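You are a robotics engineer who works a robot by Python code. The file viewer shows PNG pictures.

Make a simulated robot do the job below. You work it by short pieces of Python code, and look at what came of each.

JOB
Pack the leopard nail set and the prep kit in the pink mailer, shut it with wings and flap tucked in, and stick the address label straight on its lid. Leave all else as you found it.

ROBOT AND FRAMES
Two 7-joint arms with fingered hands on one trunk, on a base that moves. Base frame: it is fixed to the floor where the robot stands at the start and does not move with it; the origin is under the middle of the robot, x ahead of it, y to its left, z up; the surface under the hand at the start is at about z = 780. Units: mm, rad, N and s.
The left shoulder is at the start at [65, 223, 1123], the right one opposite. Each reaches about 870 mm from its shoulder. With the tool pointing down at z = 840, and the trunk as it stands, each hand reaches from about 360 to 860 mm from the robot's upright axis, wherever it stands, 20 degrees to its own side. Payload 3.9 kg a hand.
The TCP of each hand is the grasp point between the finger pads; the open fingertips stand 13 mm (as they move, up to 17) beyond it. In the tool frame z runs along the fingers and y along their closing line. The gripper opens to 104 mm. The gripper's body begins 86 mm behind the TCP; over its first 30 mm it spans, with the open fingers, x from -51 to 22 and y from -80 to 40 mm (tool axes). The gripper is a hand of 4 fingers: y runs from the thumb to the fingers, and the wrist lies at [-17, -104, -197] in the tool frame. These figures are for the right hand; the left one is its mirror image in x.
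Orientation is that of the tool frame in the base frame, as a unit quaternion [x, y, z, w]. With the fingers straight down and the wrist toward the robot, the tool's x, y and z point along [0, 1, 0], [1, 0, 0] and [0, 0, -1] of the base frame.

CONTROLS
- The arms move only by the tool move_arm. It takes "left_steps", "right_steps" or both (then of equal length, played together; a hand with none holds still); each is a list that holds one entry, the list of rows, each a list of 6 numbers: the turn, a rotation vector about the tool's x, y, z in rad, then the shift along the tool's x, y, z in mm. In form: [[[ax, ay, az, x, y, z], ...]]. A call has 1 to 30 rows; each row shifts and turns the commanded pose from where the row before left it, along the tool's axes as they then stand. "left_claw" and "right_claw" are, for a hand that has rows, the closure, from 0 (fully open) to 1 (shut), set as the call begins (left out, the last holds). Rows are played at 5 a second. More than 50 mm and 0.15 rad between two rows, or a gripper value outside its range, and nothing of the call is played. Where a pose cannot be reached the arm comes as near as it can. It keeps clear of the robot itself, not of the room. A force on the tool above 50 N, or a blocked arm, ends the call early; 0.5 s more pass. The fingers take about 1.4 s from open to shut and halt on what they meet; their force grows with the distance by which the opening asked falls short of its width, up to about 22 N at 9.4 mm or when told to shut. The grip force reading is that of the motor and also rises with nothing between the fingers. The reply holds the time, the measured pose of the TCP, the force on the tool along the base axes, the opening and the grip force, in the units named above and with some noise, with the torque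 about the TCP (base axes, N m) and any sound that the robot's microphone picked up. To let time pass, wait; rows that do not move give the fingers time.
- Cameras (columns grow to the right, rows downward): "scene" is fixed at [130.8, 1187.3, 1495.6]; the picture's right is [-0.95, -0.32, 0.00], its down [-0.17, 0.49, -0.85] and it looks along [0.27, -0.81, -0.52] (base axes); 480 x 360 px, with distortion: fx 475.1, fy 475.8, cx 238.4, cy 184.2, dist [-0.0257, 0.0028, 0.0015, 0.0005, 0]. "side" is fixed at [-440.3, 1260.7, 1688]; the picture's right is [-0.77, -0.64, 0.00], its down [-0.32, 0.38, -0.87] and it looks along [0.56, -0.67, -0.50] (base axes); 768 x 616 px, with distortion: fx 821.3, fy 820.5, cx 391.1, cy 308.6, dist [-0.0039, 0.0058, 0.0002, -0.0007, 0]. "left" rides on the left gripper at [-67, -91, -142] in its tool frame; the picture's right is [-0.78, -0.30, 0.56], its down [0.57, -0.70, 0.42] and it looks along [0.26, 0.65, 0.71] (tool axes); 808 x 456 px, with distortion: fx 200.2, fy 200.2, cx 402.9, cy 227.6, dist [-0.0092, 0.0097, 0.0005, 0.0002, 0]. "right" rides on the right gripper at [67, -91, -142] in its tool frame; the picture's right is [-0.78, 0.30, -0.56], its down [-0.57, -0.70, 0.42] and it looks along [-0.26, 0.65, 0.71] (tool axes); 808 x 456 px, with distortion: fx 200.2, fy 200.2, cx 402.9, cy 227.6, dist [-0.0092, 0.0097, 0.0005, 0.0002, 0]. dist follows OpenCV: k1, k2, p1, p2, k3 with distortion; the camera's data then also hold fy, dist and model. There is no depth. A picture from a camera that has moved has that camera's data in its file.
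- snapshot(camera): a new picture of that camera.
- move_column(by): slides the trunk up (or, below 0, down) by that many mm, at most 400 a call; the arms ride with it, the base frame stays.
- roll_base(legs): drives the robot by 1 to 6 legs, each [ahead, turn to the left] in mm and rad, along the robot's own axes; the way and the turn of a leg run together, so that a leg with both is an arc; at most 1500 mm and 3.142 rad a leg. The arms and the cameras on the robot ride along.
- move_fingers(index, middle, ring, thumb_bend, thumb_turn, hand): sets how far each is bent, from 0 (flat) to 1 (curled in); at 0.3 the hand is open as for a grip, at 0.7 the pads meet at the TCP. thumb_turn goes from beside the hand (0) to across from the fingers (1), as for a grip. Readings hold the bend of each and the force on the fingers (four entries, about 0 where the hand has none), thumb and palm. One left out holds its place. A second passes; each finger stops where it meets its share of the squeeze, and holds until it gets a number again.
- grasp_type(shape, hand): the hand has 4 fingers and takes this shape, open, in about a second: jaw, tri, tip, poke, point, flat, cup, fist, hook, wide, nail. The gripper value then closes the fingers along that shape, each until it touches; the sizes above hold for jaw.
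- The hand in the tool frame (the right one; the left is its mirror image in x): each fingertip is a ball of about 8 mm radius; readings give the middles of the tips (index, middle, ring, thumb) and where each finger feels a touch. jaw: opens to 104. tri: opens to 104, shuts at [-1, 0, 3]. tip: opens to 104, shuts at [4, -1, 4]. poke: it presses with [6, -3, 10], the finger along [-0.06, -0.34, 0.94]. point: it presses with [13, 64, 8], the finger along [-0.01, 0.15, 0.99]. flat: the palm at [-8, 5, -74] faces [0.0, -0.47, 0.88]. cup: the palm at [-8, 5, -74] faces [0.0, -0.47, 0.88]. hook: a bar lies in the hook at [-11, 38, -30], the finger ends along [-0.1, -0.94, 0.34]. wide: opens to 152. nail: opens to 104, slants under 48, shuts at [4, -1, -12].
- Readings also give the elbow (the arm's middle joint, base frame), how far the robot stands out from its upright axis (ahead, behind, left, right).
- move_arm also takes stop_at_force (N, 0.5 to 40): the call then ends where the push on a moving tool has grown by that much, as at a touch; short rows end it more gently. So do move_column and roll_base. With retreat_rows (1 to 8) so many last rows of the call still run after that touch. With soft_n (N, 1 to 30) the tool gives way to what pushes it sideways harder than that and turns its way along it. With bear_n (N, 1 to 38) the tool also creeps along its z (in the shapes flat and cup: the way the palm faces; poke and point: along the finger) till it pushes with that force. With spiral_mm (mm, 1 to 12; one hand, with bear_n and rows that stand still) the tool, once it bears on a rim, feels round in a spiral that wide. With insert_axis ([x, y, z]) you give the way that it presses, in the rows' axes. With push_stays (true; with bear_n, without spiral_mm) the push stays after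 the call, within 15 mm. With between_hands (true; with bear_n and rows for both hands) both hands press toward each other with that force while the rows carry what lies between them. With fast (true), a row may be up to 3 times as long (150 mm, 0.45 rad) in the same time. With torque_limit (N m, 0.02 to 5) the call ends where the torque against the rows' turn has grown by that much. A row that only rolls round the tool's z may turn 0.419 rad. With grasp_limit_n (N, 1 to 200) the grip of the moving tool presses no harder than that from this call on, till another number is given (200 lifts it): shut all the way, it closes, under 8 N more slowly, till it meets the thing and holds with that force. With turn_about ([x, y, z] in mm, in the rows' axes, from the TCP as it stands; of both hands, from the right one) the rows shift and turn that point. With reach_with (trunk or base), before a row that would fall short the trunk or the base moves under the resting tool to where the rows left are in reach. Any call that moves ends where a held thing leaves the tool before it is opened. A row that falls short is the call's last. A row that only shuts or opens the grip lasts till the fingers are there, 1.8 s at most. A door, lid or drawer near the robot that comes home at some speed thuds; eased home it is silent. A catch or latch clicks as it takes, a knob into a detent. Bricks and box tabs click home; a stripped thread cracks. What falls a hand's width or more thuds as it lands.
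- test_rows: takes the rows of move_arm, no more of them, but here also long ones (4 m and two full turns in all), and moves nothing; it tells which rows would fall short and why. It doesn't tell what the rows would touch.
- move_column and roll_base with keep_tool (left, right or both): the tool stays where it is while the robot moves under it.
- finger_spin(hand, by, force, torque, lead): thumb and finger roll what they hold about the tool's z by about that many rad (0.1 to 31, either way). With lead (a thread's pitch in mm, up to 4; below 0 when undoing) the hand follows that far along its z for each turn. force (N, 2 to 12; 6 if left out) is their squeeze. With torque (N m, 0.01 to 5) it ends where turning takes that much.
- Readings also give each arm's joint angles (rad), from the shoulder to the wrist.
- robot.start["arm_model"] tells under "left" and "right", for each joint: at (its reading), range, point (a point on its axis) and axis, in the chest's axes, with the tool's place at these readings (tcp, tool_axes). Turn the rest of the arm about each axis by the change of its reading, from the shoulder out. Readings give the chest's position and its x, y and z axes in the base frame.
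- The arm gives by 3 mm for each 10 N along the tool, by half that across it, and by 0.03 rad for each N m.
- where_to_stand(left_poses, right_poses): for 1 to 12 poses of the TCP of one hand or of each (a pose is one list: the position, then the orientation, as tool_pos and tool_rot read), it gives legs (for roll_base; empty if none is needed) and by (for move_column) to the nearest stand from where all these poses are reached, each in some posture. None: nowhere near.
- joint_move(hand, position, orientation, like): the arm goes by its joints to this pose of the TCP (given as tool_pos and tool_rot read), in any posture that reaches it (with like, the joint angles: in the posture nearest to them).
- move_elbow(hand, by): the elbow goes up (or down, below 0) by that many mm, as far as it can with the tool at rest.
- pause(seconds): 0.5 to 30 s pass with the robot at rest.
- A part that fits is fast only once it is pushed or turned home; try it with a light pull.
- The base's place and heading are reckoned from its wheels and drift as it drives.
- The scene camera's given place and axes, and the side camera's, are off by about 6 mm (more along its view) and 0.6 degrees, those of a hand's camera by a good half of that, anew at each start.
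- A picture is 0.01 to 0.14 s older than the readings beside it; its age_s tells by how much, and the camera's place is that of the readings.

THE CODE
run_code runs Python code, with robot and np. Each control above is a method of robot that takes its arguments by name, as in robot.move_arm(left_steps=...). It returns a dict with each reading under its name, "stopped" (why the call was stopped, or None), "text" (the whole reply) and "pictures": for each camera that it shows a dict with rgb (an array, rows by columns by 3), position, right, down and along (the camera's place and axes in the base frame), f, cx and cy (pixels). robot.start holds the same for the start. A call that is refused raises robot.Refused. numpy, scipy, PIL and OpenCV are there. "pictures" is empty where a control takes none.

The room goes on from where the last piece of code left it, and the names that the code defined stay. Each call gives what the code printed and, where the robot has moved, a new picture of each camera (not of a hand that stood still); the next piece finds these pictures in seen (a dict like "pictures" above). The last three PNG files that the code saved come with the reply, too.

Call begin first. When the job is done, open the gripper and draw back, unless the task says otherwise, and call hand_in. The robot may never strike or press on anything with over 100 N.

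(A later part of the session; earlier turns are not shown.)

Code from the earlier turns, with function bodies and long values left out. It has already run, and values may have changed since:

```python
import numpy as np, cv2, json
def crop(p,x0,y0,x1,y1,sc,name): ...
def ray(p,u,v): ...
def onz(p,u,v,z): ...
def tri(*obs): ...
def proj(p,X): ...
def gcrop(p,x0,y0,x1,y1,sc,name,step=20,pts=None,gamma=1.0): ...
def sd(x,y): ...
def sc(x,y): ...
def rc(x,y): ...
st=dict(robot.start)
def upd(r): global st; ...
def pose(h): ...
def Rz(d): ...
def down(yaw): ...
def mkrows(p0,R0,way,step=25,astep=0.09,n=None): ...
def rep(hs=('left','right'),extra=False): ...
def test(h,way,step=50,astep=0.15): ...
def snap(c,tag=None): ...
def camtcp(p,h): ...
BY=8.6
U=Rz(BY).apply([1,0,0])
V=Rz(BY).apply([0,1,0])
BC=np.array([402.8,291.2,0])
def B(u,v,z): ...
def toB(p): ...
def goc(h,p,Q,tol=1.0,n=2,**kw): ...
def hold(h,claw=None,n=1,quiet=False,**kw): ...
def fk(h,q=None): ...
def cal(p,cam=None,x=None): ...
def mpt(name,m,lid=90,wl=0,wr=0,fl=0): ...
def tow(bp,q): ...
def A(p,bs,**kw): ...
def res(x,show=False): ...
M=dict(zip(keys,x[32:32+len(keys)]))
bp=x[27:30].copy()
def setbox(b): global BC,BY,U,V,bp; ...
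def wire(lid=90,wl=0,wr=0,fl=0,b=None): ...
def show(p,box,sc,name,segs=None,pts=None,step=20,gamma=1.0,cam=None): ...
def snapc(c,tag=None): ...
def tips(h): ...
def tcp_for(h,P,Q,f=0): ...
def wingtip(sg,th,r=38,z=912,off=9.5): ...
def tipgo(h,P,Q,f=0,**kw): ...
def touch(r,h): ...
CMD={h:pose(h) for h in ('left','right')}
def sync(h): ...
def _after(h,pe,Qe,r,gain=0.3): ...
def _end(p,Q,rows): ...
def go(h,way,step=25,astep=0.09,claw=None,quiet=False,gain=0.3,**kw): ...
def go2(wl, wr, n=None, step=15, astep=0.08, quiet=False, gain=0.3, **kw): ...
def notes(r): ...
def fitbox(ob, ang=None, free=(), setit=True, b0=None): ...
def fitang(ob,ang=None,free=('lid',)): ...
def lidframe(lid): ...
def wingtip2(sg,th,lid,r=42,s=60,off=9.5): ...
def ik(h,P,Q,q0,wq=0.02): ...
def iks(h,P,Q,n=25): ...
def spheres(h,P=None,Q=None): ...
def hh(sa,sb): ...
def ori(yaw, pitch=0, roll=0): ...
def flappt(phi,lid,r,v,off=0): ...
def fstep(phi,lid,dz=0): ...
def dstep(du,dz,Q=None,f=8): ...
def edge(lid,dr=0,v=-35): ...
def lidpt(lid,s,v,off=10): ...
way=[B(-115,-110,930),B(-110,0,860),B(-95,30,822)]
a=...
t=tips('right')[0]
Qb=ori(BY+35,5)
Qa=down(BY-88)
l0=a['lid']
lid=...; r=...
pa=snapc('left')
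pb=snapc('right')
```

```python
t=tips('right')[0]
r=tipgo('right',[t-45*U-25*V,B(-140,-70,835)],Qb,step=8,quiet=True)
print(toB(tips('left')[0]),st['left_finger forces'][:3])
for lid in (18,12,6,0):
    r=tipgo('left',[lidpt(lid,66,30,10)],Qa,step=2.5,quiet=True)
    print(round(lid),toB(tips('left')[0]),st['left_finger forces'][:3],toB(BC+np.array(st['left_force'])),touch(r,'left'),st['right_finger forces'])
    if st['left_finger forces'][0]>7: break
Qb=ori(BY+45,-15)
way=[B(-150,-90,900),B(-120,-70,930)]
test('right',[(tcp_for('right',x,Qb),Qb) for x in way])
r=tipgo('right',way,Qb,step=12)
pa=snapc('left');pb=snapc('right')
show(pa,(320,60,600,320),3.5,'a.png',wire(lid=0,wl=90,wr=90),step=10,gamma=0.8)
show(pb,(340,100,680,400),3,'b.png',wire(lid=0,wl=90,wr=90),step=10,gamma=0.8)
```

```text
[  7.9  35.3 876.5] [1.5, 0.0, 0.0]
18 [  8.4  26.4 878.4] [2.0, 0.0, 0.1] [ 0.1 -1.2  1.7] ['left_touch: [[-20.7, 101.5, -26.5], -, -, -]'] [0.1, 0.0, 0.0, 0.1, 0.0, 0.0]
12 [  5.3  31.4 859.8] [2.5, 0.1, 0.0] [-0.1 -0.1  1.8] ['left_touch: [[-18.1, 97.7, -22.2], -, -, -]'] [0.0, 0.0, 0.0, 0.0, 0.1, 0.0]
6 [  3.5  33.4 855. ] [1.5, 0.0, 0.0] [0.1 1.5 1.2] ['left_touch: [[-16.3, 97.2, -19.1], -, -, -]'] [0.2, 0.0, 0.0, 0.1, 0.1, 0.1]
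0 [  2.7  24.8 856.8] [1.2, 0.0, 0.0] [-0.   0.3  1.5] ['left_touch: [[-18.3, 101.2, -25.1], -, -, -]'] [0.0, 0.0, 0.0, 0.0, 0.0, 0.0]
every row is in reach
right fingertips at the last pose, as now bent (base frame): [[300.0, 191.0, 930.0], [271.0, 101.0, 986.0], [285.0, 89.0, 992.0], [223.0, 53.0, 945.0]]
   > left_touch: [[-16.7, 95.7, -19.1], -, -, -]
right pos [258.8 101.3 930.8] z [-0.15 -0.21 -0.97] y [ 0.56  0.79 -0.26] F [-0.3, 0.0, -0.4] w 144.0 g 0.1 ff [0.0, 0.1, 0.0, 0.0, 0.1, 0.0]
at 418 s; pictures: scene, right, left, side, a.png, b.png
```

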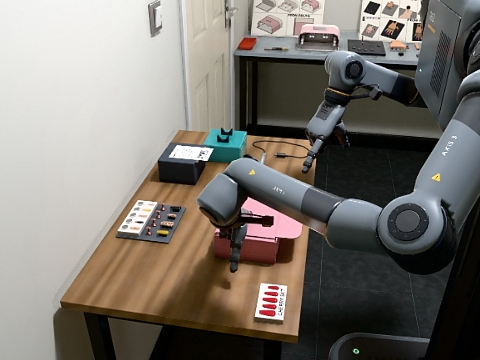

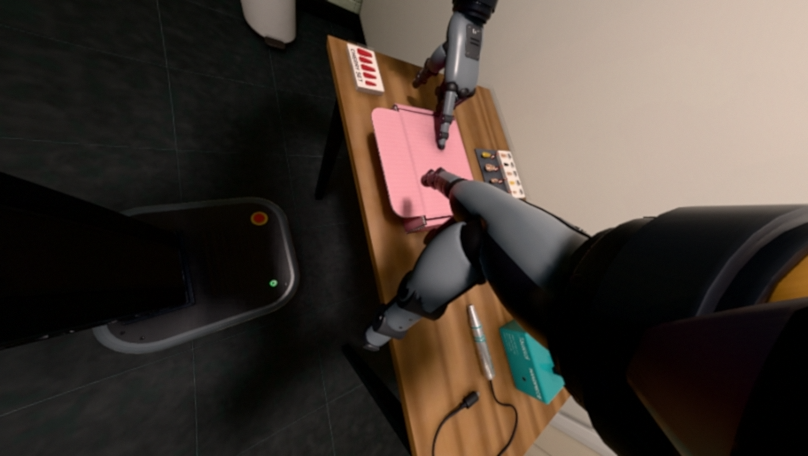

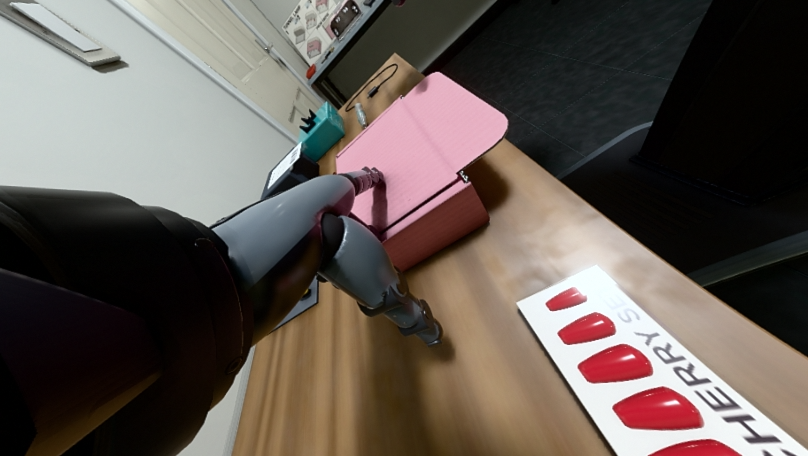

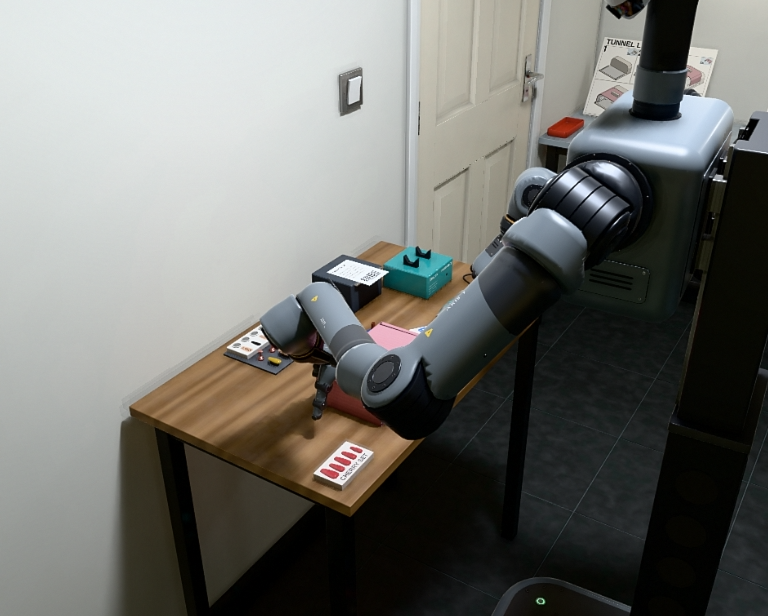

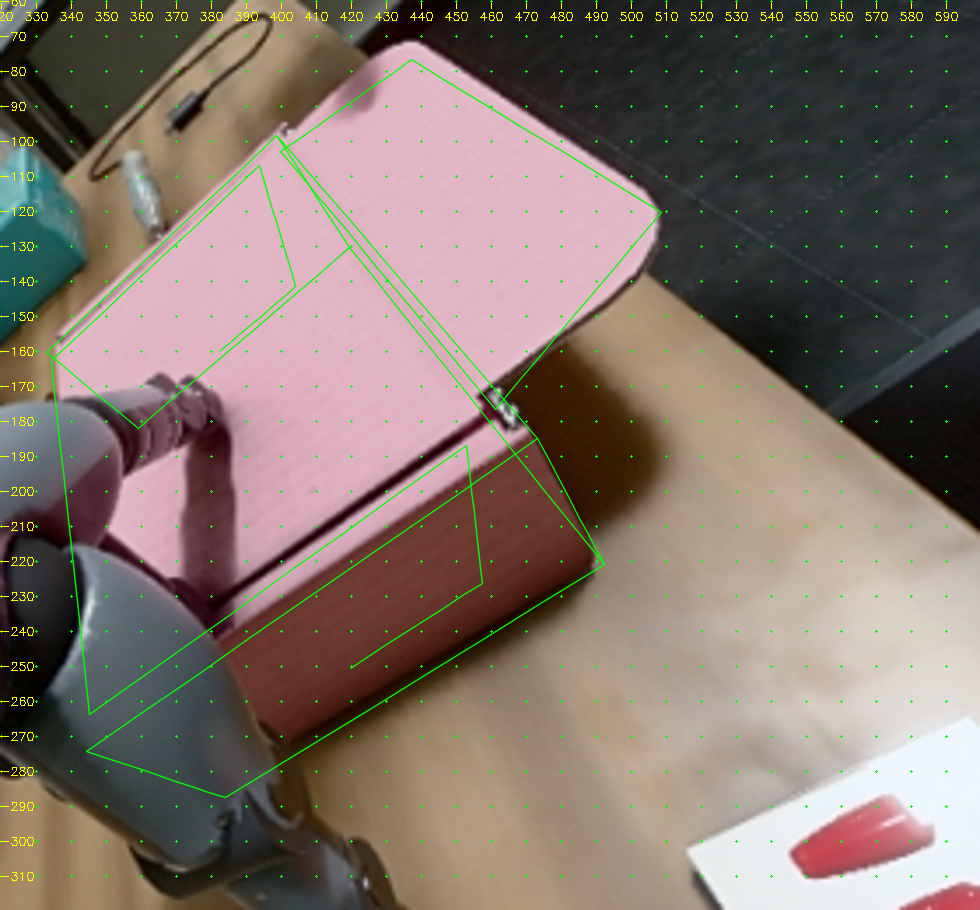

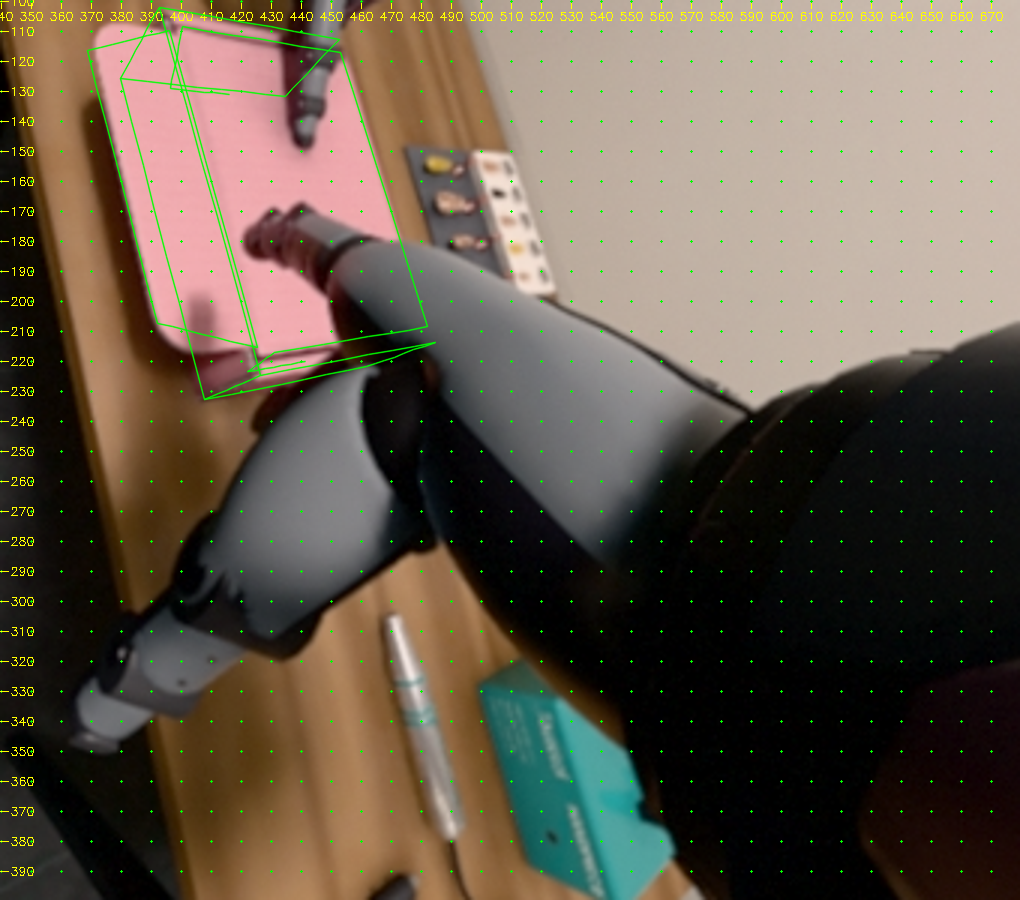

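```python
a=fitbox([(pa,dict(FR=(400,95.5),FL=(471,183),FbL=(489.5,218),BR=(336,157))),(pb,dict(FR=(426,223),FbR=(408,232),FL=(394,104)))],dict(wl=90,lid=0,wr=90))
r=hold('left',n=8,bear_n=7,push_stays=True,insert_axis=[0,0,1]);sync('left');print(toB(tips('left')[0]))
Qb=ori(BY+40,-15)
def fz(psi,r,v=0,off=11.5):
    t=np.radians(psi);return B(-M['D']-r*np.cos(t)-off*np.sin(t),v,841.6-r*np.sin(t)+off*np.cos(t))
tipgo('right',[B(-110,0,890),fz(0,38,off=22)],Qb,step=12,quiet=True)
for psi,rr in ((0,38),(10,38),(20,38),(32,38),(45,36)):
    r=tipgo('right',[fz(psi,rr)],Qb,step=2.5,quiet=True,stop_at_force=9)
    print(psi,toB(tips('right')[0]),st['right_finger forces'][:3],toB(BC+np.array(st['right_force'])),touch(r,'right'),'L',toB(tips('left')[0]),st['left_finger forces'][0])
    if r['stopped']: break
pa=snapc('left')
show(pa,(320,60,600,320),3.5,'a.png',wire(lid=1,wl=90,wr=90,fl=psi),step=10,gamma=0.8)
```

```text
box [407.3 275.5   8.8] {'lid': 0.0, 'wl': 90.0, 'wr': 90.0, 'fl': 0.0} res 3.8 1.3
   > left_still pressing with: 7
   > left_touch: [[-17.6, 95.2, -18.6], -, -, -]
left pos [402.8 404.9 825.8] z [ 0.01 -0.02 -1.  ] y [ 0.2  -0.98  0.02] F [0.4, -0.7, 9.2] w 144.0 g 4.7 ff [9.3, 0.1, 0.1, 0.0, 0.0, 0.0]
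   tips [[-17.0, 96.7, -24.6], [10.9, -6.9, -55.5], [30.1, -9.8, -61.6], [0.0, -59.7, 0.9]] bend [0.0, 1.0, 1.0, 0.3, 0.98] q [0.442, 0.756, -0.756, 1.665, 1.405, -1.079, -1.016] elbow [71.5, 614.3, 1101.1]
[  3.2  31.7 852.5]
0 [-111.7   -0.9  853.3] [1.0, 0.0, 0.0] [-0.3  0.4  1.1] ['right_touch: [[16.3, 97.0, -17.9], -, -, -]'] L [  2.8  30.8 850.9] 6.5
10 [-1.098e+02  7.000e-01  8.490e+02] [3.6, 0.1, 0.1] [-0.3 -1.7  3.7] ['right_touch: [[16.7, 97.8, -19.3], -, -, -]'] L [  2.8  30.8 851.1] 6.4
20 [-109.8    2.1  844.4] [6.7, 0.0, 0.0] [-0.1 -1.6  6.3] ['right_touch: [[16.3, 99.0, -20.8], -, -, -]'] L [  2.6  33.  853.3] 6.8
32 [-106.7    1.3  835.1] [7.0, 0.0, 0.0] [-3.6 -1.7  5.7] ['right_touch: [[16.0, 102.1, -25.2], -, -, -]'] L [  3.3  30.  853.2] 6.1
45 [-102.6    3.9  834.3] [9.2, 0.0, 0.0] [-1.7  1.1 10.8] ['right_touch: [[13.9, 109.0, -31.2], -, -, -]'] L [  2.8  29.4 855.5] 0.1
at 430 s; pictures: scene, right, left, side, a.png
```

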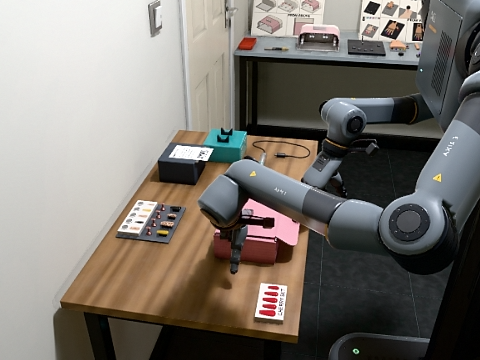

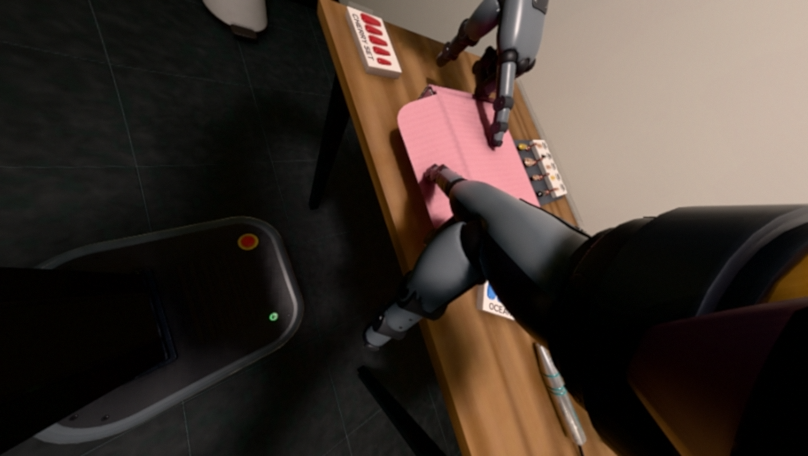

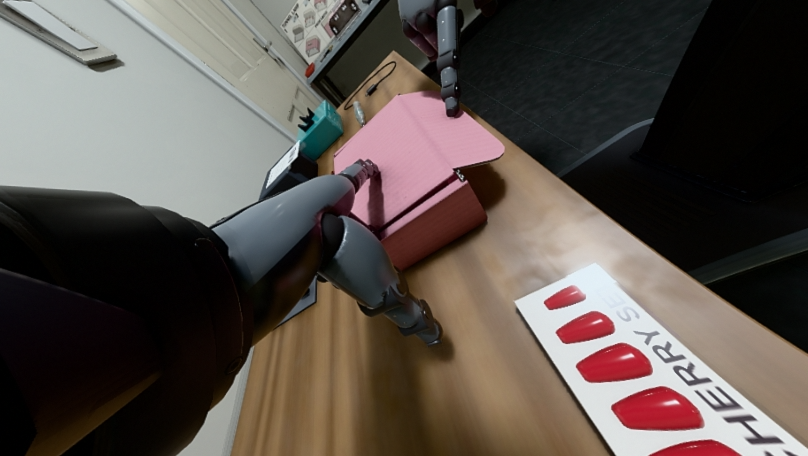

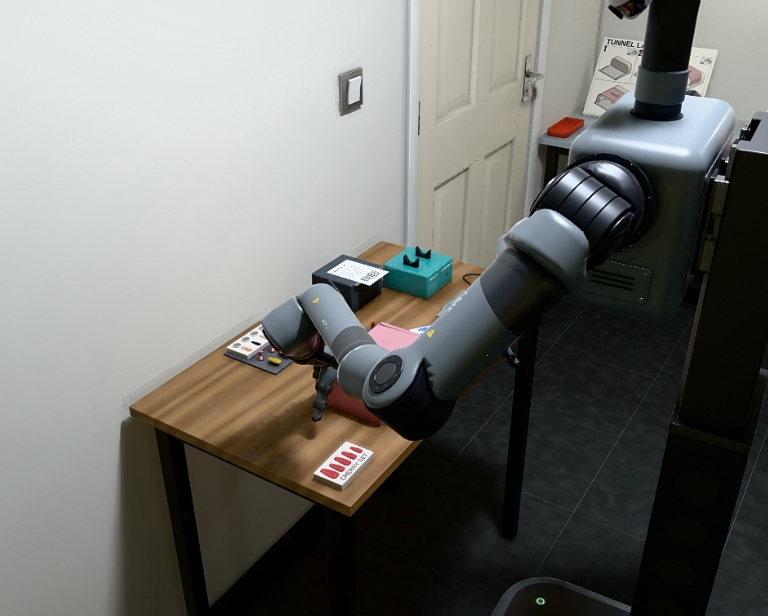

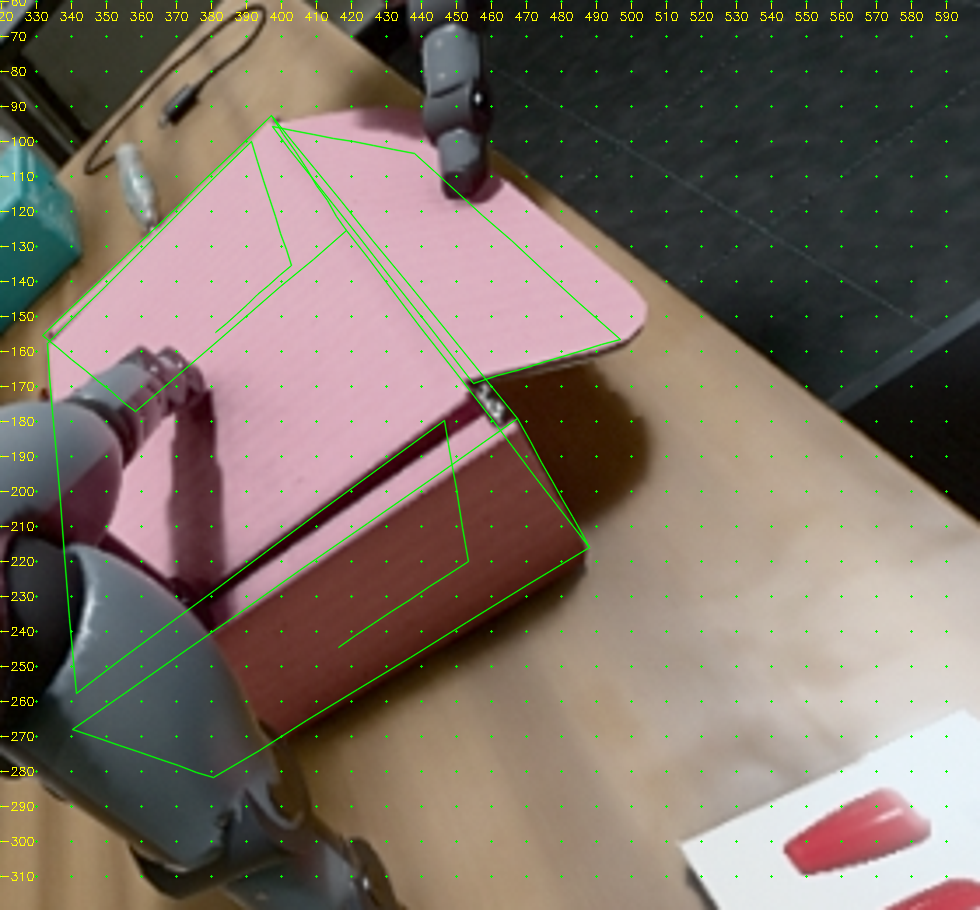

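```python
for i in range(4):
    r=upd(robot.pause(seconds=0.5))
    print('R',toB(tips('right')[0]),st['right_finger forces'],toB(BC+np.array(st['right_force'])),st['right_fingertips'][0],'\n L',toB(tips('left')[0]),st['left_finger forces'],toB(BC+np.array(st['left_force'])),st['left_fingertips'][0],st['left_tool_pos'])
notes(r)
```

```text
R [-102.     4.5  833.3] [9.3, 0.0, 0.1, 0.0, 0.0, 0.0] [-1.9  1.5 10.6] [17.1, 101.8, -30.7] 
 L [  2.9  30.8 852.2] [5.7, 1.0, 0.0, 0.1, 0.1, 0.0] [ 0.1 -0.9  7.1] [-17.1, 99.2, -28.5] [402.5, 406.8, 823.0]
R [-102.2    4.4  833.2] [8.9, 0.0, 0.1, 0.0, 0.0, 0.0] [-1.4  2.5 10. ] [17.1, 101.8, -30.7] 
 L [  2.   31.4 853.9] [6.1, 0.3, 0.1, 0.0, 0.0, 0.1] [ 0.6 -0.7  6.2] [-17.2, 98.4, -27.9] [401.8, 406.2, 824.3]
R [-102.1    4.4  832.8] [8.3, 0.0, 0.0, 0.1, 0.0, 0.0] [-1.4  2.6  8.7] [17.1, 101.8, -30.7] 
 L [  3.5  30.2 855.1] [0.6, 5.9, 0.1, 0.1, 0.0, 0.0] [ 0.6 -1.9  7.1] [-16.9, 99.5, -30.3] [403.0, 406.5, 823.8]
R [-103.2    3.2  833.5] [7.9, 0.0, 0.1, 0.0, 0.1, 0.0] [-1.8  2.9  7.8] [17.2, 100.3, -31.5] 
 L [  1.5  29.1 856.8] [0.1, 7.6, 0.0, 0.0, 0.1, 0.0] [-0.6  0.6  7.2] [-16.9, 102.3, -33.5] [400.6, 408.2, 823.6]
   > left_still pressing with: 7
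   > left_touch: [-, [11.3, 22.1, -22.1], -, -]
   > right_touch: [[13.7, 109.1, -31.1], -, -, -]
at 432 s; pictures: scene, side
```

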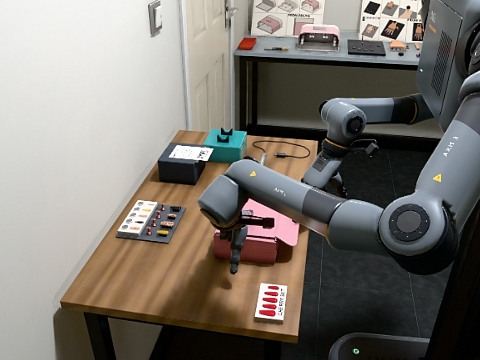

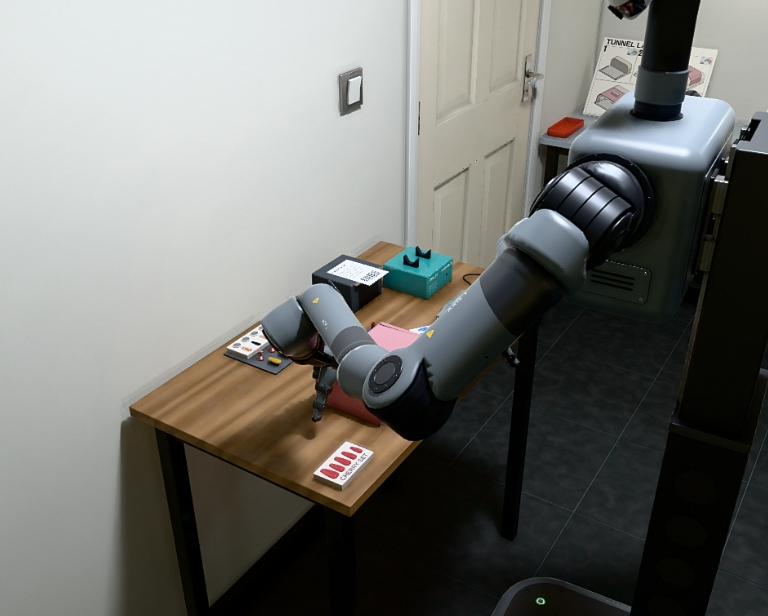

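```python
for du,dz in ((3,-4),(4,-3),(4,-2),(4,-1)):
    r=dstep(du,dz,f=8)
    if r['stopped'] or st['right_finger forces'][0]>14: break
print('L',toB(tips('left')[0]),st['left_finger forces'],toB(BC+np.array(st['left_force'])))
pa=snapc('left')
show(pa,(320,60,600,320),3.5,'a.png',wire(lid=2,wl=90,wr=90,fl=60),step=10,gamma=0.8)
```

```text
[-109.5   -3.4  821.2] [6.4, 0.1, 0.0] [-2.5  1.3  7.8] ['right_touch: [[13.2, 103.0, -22.0], -, -, -]']
[-102.2   -3.   815.9] [2.1, 0.0, 0.0] [-3.1 -0.7  1.3] ['right_touch: [[12.5, 106.0, -26.9], -, -, -]']
[-98.8  -3.3 813.8] [5.7, 0.0, 0.0] [-5.8 -0.2  2.1] ['right_touch: [[13.2, 106.4, -27.9], -, -, -]']
[-93.8  -2.6 811.2] [5.6, 0.0, 0.0] [-5.  -1.8  2.5] ['right_touch: [[12.8, 105.8, -27.1], -, -, -]']
L [  2.4  28.9 854.6] [1.3, 6.0, 0.1, 0.0, 0.0, 0.1] [0.2 0.7 7.7]
at 436 s; pictures: scene, right, side, a.png
```

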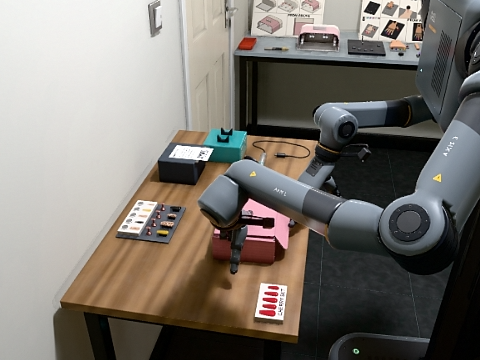

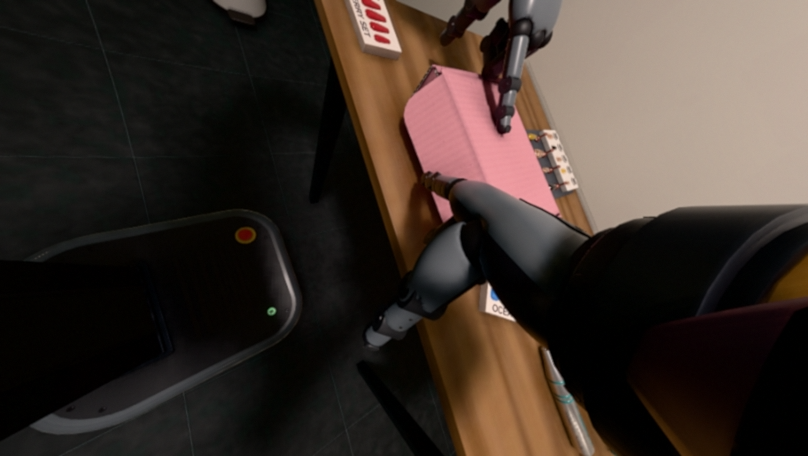

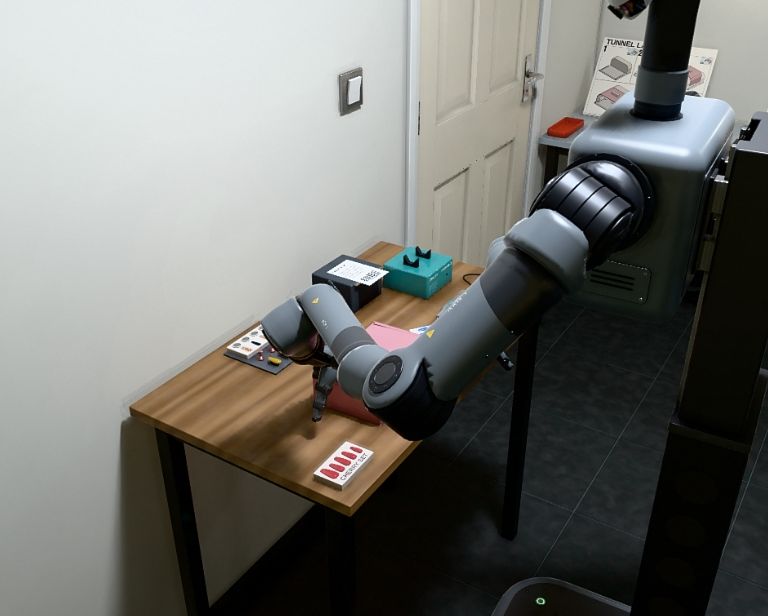

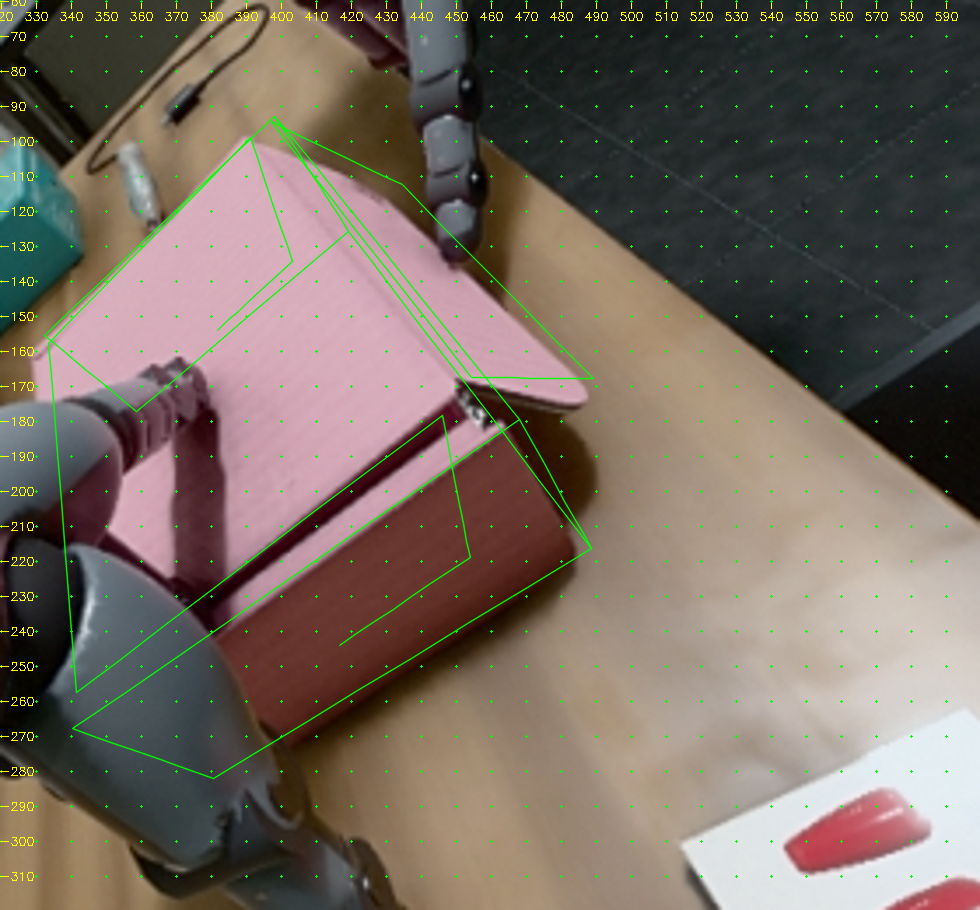

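```python
p,Q=CMD['right']
r=go('right',[(p-12*U+[0,0,4],Q),(p-30*U+[0,0,8],Q),(p-70*U+[0,0,25]-20*V,Q)],step=4,quiet=True)
sync('left');p,Q=CMD['left']
r=go('left',[(p+[0,0,15],Q),(p+[0,0,45]+12*U,Q),(p+[0,0,80]+35*U+40*V,Q)],step=4,quiet=True)
Qk=down(BY+10)
way=[(B(-185,-30,900),Qk)]
test('right',way)
r=go('right',way,step=15)
pa=snapc('left');pb=snapc('right')
show(pa,(340,60,620,320),3.5,'a.png',step=10,gamma=0.8)
show(pb,(200,20,520,340),3.2,'b.png',step=10,gamma=0.8)
```

```text
right hand would fall short: row 1 (row 1: joint 5, 7 at its end (1 is at the shoulder); short by 98.0 mm and 0.559 rad; another posture of the arm reaches the last pose; with reach_with the robot looks for a place from which the rows are in reach)
right fingertips at the last pose, as now bent (base frame): [[313.0, 264.0, 923.0], [225.0, 205.0, 955.0], [228.0, 186.0, 960.0], [171.0, 198.0, 898.0]]
   > right hand out of reach, approached as far as the arm can: row 1 (row 1: joint 5, 7 at its end (1 is at the shoulder); short by 8.0 mm and 0.052 rad)
right pos [201.3 142.5 842.9] z [-0.18 -0.18 -0.97] y [ 0.66  0.71 -0.25] F [-0.1, -0.1, -0.1] w 143.6 g 0.1 ff [0.1, 0.0, 0.0, 0.1, 0.1, 0.0]
at 449 s; pictures: scene, right, left, side, a.png, b.png
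```

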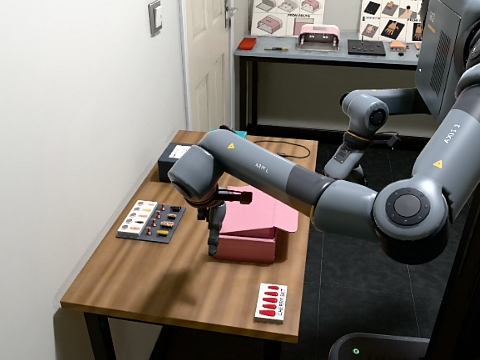

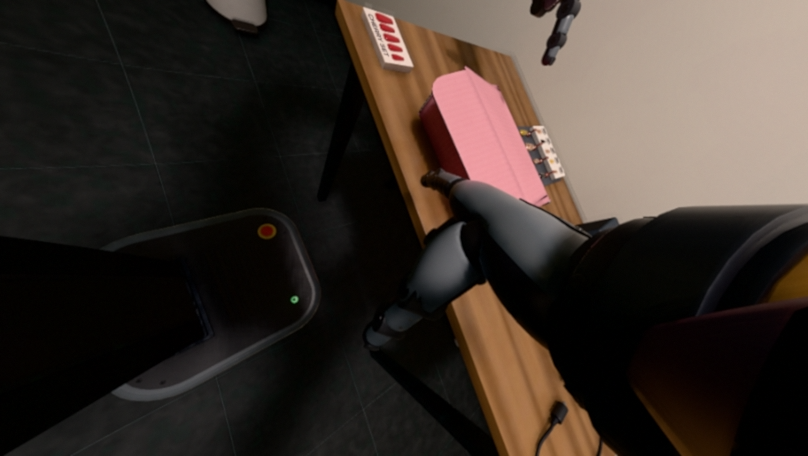

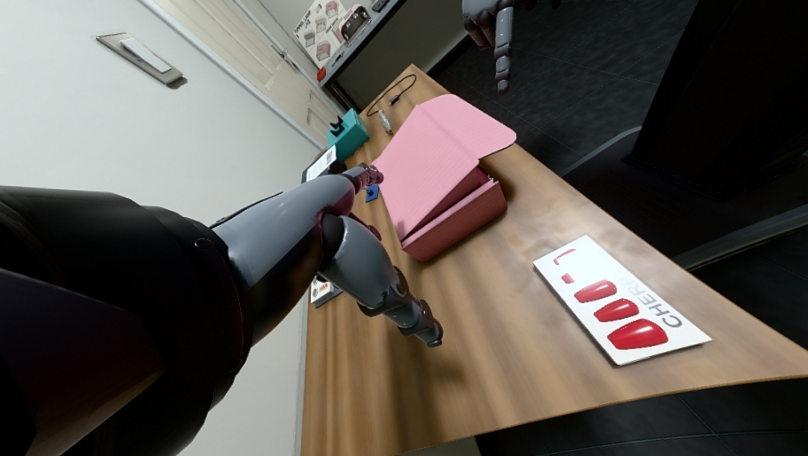

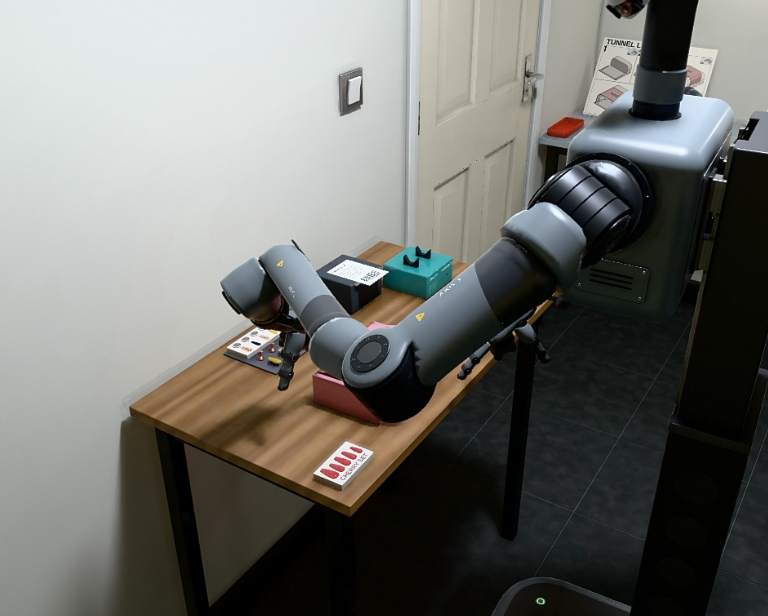

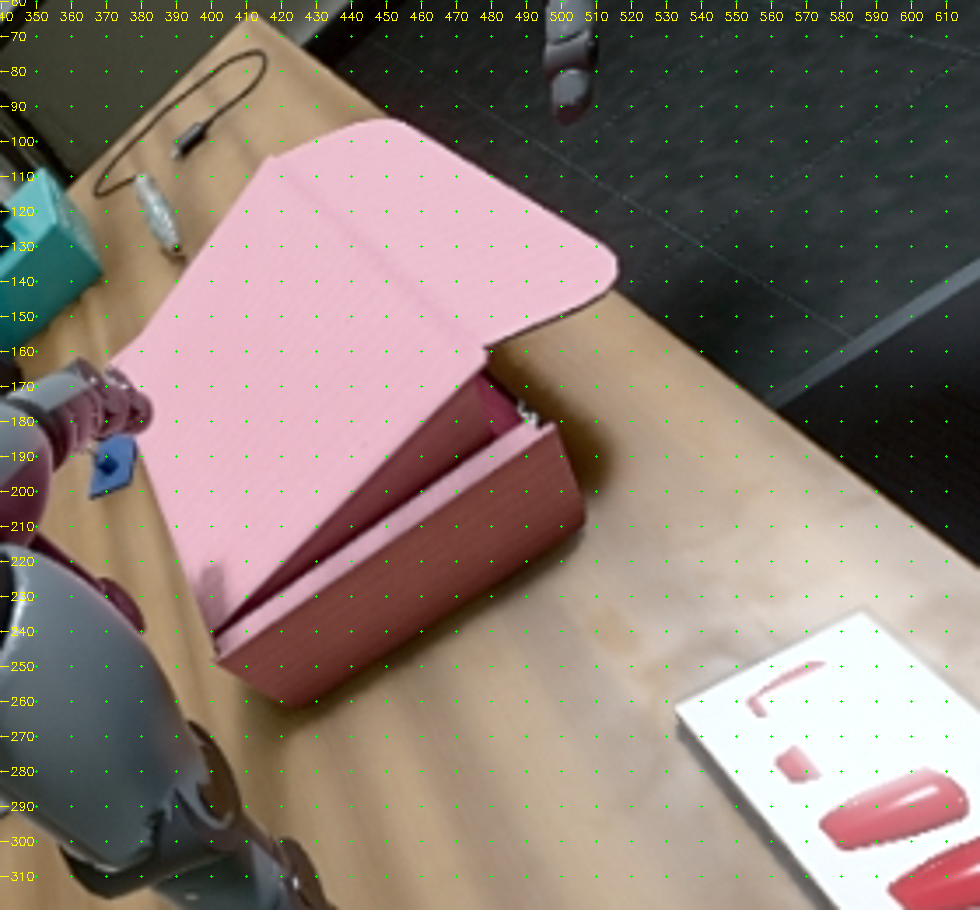

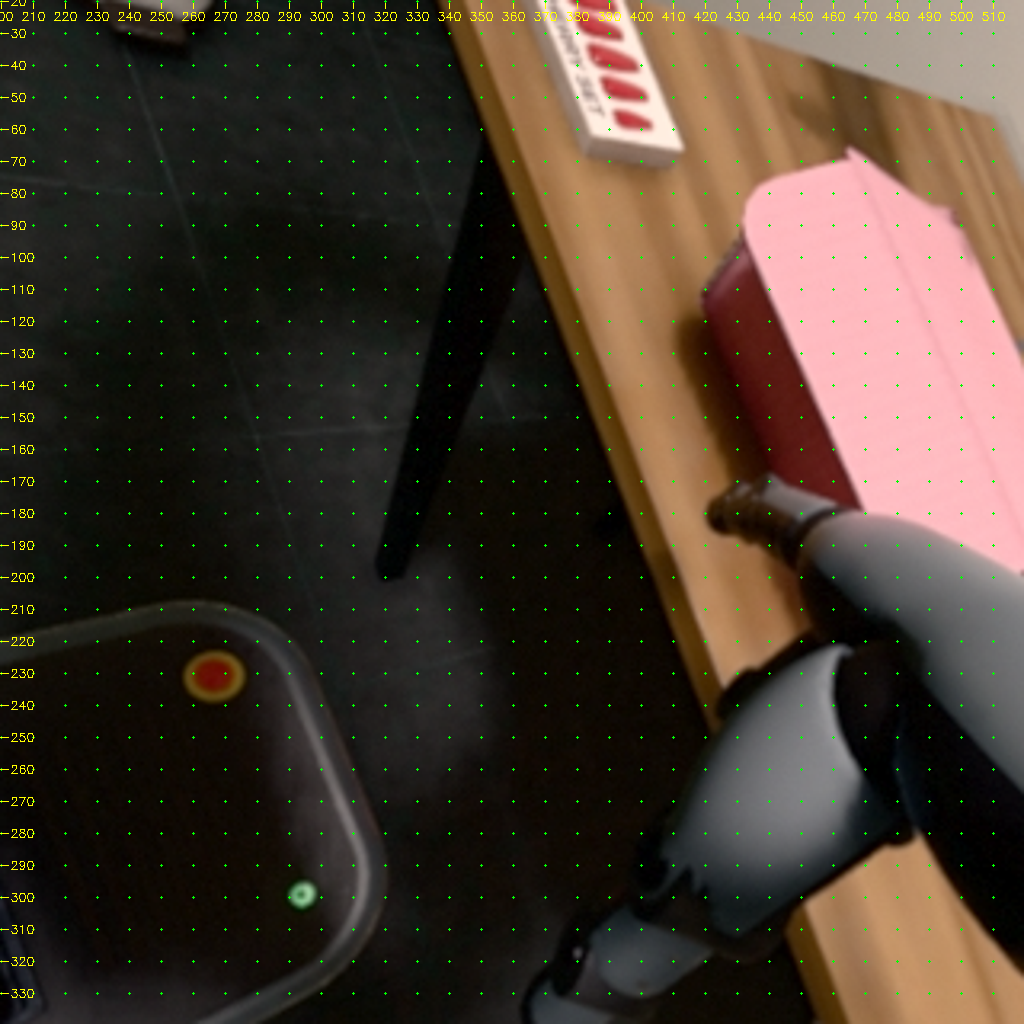

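```python
M['Lf']=53
a=fitbox([(pa,dict(FL=(498,180.5),FbL=(507,209),BL=(401.5,249),BbL=(423,262),ltL=(477,159),ltR=(419,104.5),BR=(371,162),ftR=(454,94),ftL=(512,130))),(pb,dict(FbL=(418.5,112),ltL=(466,69),BL=(496,85),ftL=(433,94)))],dict(wl=90,lid=12,wr=90,fl=35),free=('lid','fl'))
show(pa,(340,60,620,320),3,'a.png',wire(**a),step=10,gamma=0.8)
sync('right');rep(extra=True)
q=cal(pa);print('bit holder',toB(onz(q,365.5,202,784)),toB(onz(q,376,199,784)),toB(onz(q,378,186,784)))
print(toB(np.array([st['chest position']]))) 
for yaw,pit in ((0,0),(0,20)):
    print(yaw,pit);o=iks('right',B(-130,0,850),ori(BY+yaw,pit),14)
```

```text
box [412.3 278.   10.8] {'lid': 13.3, 'wl': 90.0, 'wr': 90.0, 'fl': 31.4} res 3.1 1.2
left pos [432.5 452.5 901. ] z [ 0.  0. -1.] y [ 0.2  -0.98 -0.  ] F [0.5, -0.2, 0.5] w 143.1 g 0.1 ff [0.1, 0.0, 0.0, 0.0, 0.1, 0.0]
   tips [[-17.2, 95.1, -24.8], [11.4, -6.7, -56.1], [30.1, -9.8, -61.6], [0.0, -59.7, 0.9]] bend [0.01, 1.0, 1.0, 0.3, 0.98] q [0.532, 0.845, -0.648, 1.681, 1.515, -1.229, -1.005] elbow [85.7, 635.6, 1131.0]
right pos [201.3 142.5 842.9] z [-0.18 -0.18 -0.97] y [ 0.66  0.71 -0.25] F [-0.1, -0.1, -0.1] w 143.6 g 0.1 ff [0.1, 0.0, 0.0, 0.1, 0.1, 0.0]
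   tips [[16.4, 94.3, -23.4], [-11.1, -7.0, -55.7], [-29.6, -10.2, -61.6], [-0.2, -60.7, 0.7]] bend [0.0, 1.0, 1.0, 0.3, 0.97] q [-0.538, 0.501, -0.407, 2.353, -2.861, 1.265, 3.004] elbow [-51.6, -165.3, 1060.4]
bit holder [140.2 -98.4 784. ] [112.2 -82.3 784. ] [  96.9 -115.3  784. ]
[[-481.2   -4.  1288.5]]
0 0
0.44 [ 0.17  0.53 -1.31  2.08 -0.35 -1.5   1.43] [ 138. -125. 1030.]
0.38 [-0.5  -0.02 -0.89  1.97 -0.78 -1.14  0.75] [ -72.  -10. 1025.]
0.38 [ 0.63  0.66 -1.66  2.14 -0.09 -1.55  1.84] [ 254. -119. 1096.]
0.36 [ 0.84  0.67 -1.83  2.16  0.02 -1.54  2.02] [ 295. -101. 1134.]
0.24 [ 1.36  0.51 -1.87  2.05 -2.63  1.4  -0.98] [ 358.   -3. 1248.]
0.19 [ 1.28  0.55 -1.81  2.06 -2.67  1.43 -1.05] [ 354.  -21. 1230.]
0.04 [ 1.    0.64 -1.59  2.09 -2.83  1.51 -1.3 ] [ 326.  -73. 1171.]
0.0 [ 0.93  0.65 -1.54  2.1  -2.86  1.52 -1.35] [ 316.  -83. 1158.]
0.0 [ 2.1  -0.1  -2.55  2.2   0.53 -0.93 -3.  ] [ 269.  193. 1386.]
0 20
0.57 [ 0.    0.52 -1.34  1.94 -0.89 -1.33  1.58] [  85. -134. 1023.]
0.55 [-0.57  0.15 -0.92  1.88 -1.25 -0.83  1.24] [ -88.  -59. 1035.]
0.52 [-0.61  0.11 -0.9   1.88 -1.28 -0.78  1.22] [ -99.  -49. 1040.]
0.39 [-0.74 -0.01 -0.82  1.87 -1.37 -0.64  1.16] [-130.  -14. 1058.]
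0.3 [-0.42  0.32 -0.84  2.22  2.31  1.01 -2.2 ] [ -38. -104. 1025.]
0.22 [ 1.19  0.39 -2.28  2.08 -0.02 -1.78  2.55] [3.370e+02 1.000e+00 1.183e+03]
0.0 [ 0.75  0.59 -1.62  2.15  2.86  1.72 -1.34] [ 281.  -86. 1110.]
0.0 [ 1.38  0.25 -2.05  2.02 -2.86  1.75 -0.7 ] [ 343.   65. 1228.]
at 449 s; pictures: a.png
```

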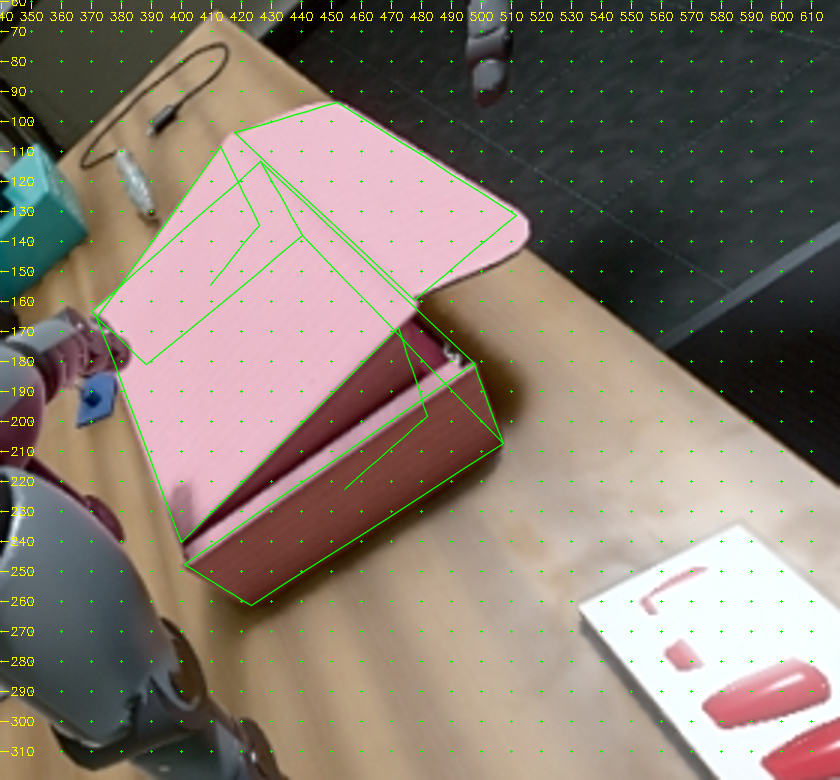

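```python
p,Q=CMD['right']
way=[(p-20*U-90*V+[0,0,30],Q),(B(-90,-330,990),ori(BY+50,0))]
test('right',way)
```

```text
every row is in reach
right fingertips at the last pose, as now bent (base frame): [[417.0, 31.0, 1015.0], [392.0, -72.0, 1047.0], [407.0, -84.0, 1052.0], [356.0, -113.0, 990.0]]
at 449 s; pictures: scene, side
```

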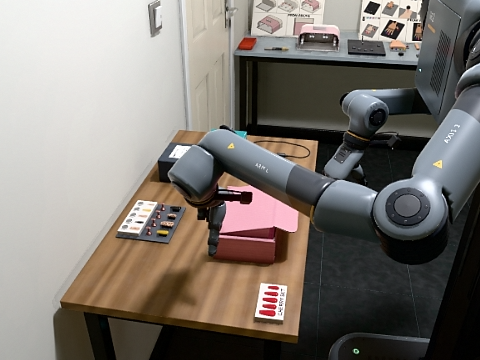

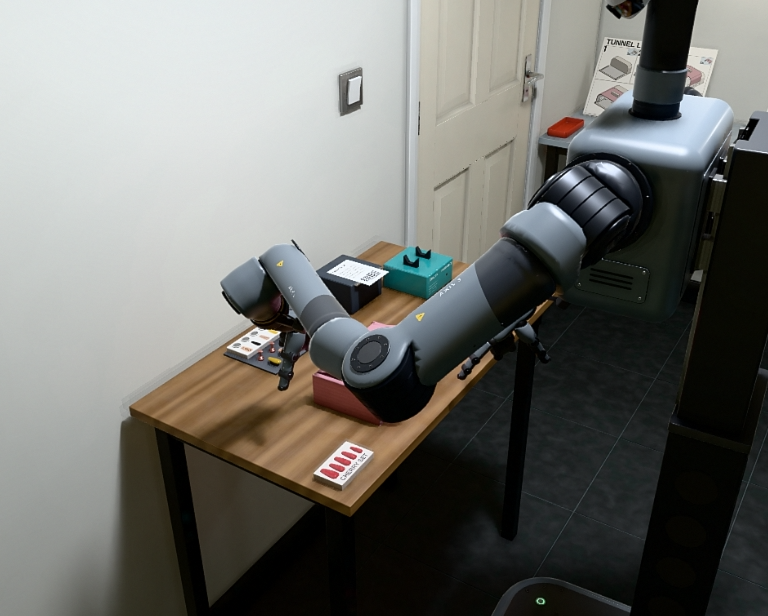

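```python
r=go('right',way,step=25)
r=upd(robot.move_fingers(index=1,thumb_bend=0.45,hand='right'))
Pt=B(-20,-380,1060);Qt=ori(BY+20,0)
r=go('right',[(Pt,ori(BY+50,0))],step=25,quiet=True)
q,e=ik('right',Pt,Qt,np.array([0.2,1.0,-1.0,2.1,0.6,-1.4,0.8]));print(q.round(2),e)
if e<0.05:
    r=upd(robot.joint_move(hand='right',position=list(Pt),orientation=list(Qt.as_quat()),like=[float(x) for x in q]));notes(r);sync('right')
p,Q=CMD['left']
r=go('left',[(p+[0,0,30]+30*U,Q)],quiet=True)
r=upd(robot.grasp_type(shape='jaw',hand='left'));hold('left',0.3,n=6,quiet=True)
r=upd(robot.pause(seconds=2));rep(extra=True)
Qk=ori(BY,18)
def at(P,Q,loc): return np.array(P)-Q.apply(loc)
KN=np.array([-10,33,-39.])
test('right',[(at(x,Qk,KN),Qk) for x in (B(-150,-150,950),B(-150,20,860),B(-115,20,857),B(-45,20,865))])
Qs=ori(BY-83,0,20);SL=np.array([-18.6,46,-11.])
test('left',[(at(x,Qs,SL),Qs) for x in (B(95,-5,900),B(85,-5,841),B(72,-5,841))])
print(toB(spheres('left',at(B(72,-5,841),Qs,SL),Qs)[:,:3]))
```

```text
right pos [387.7 -58.3 993.1] z [ 0. -0. -1.] y [0.49 0.87 0.  ] F [-0.5, -1.0, -0.7] w 143.6 g 0.2 ff [0.1, 0.0, 0.0, 0.0, 0.1, 0.0]
[-0.24  0.88  0.36  2.3   1.08 -1.4   0.  ] 0.00033017874131791025
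Traceback (most recent call last):
  File "code76", line 8, in <module>
    r=upd(robot.joint_move(hand='right',position=list(Pt),orientation=list(Qt.as_quat()),like=[float(x) for x in q]));notes(r);sync('right')
          ~~~~~~~~~~~~~~~~^^^^^^^^^^^^^^^^^^^^^^^^^^^^^^^^^^^^^^^^^^^^^^^^^^^^^^^^^^^^^^^^^^^^^^^^^^^^^^^^^^^^^^^^^^
Refused: it found no way there; nothing moved
at 455 s; pictures: scene, right, side
```

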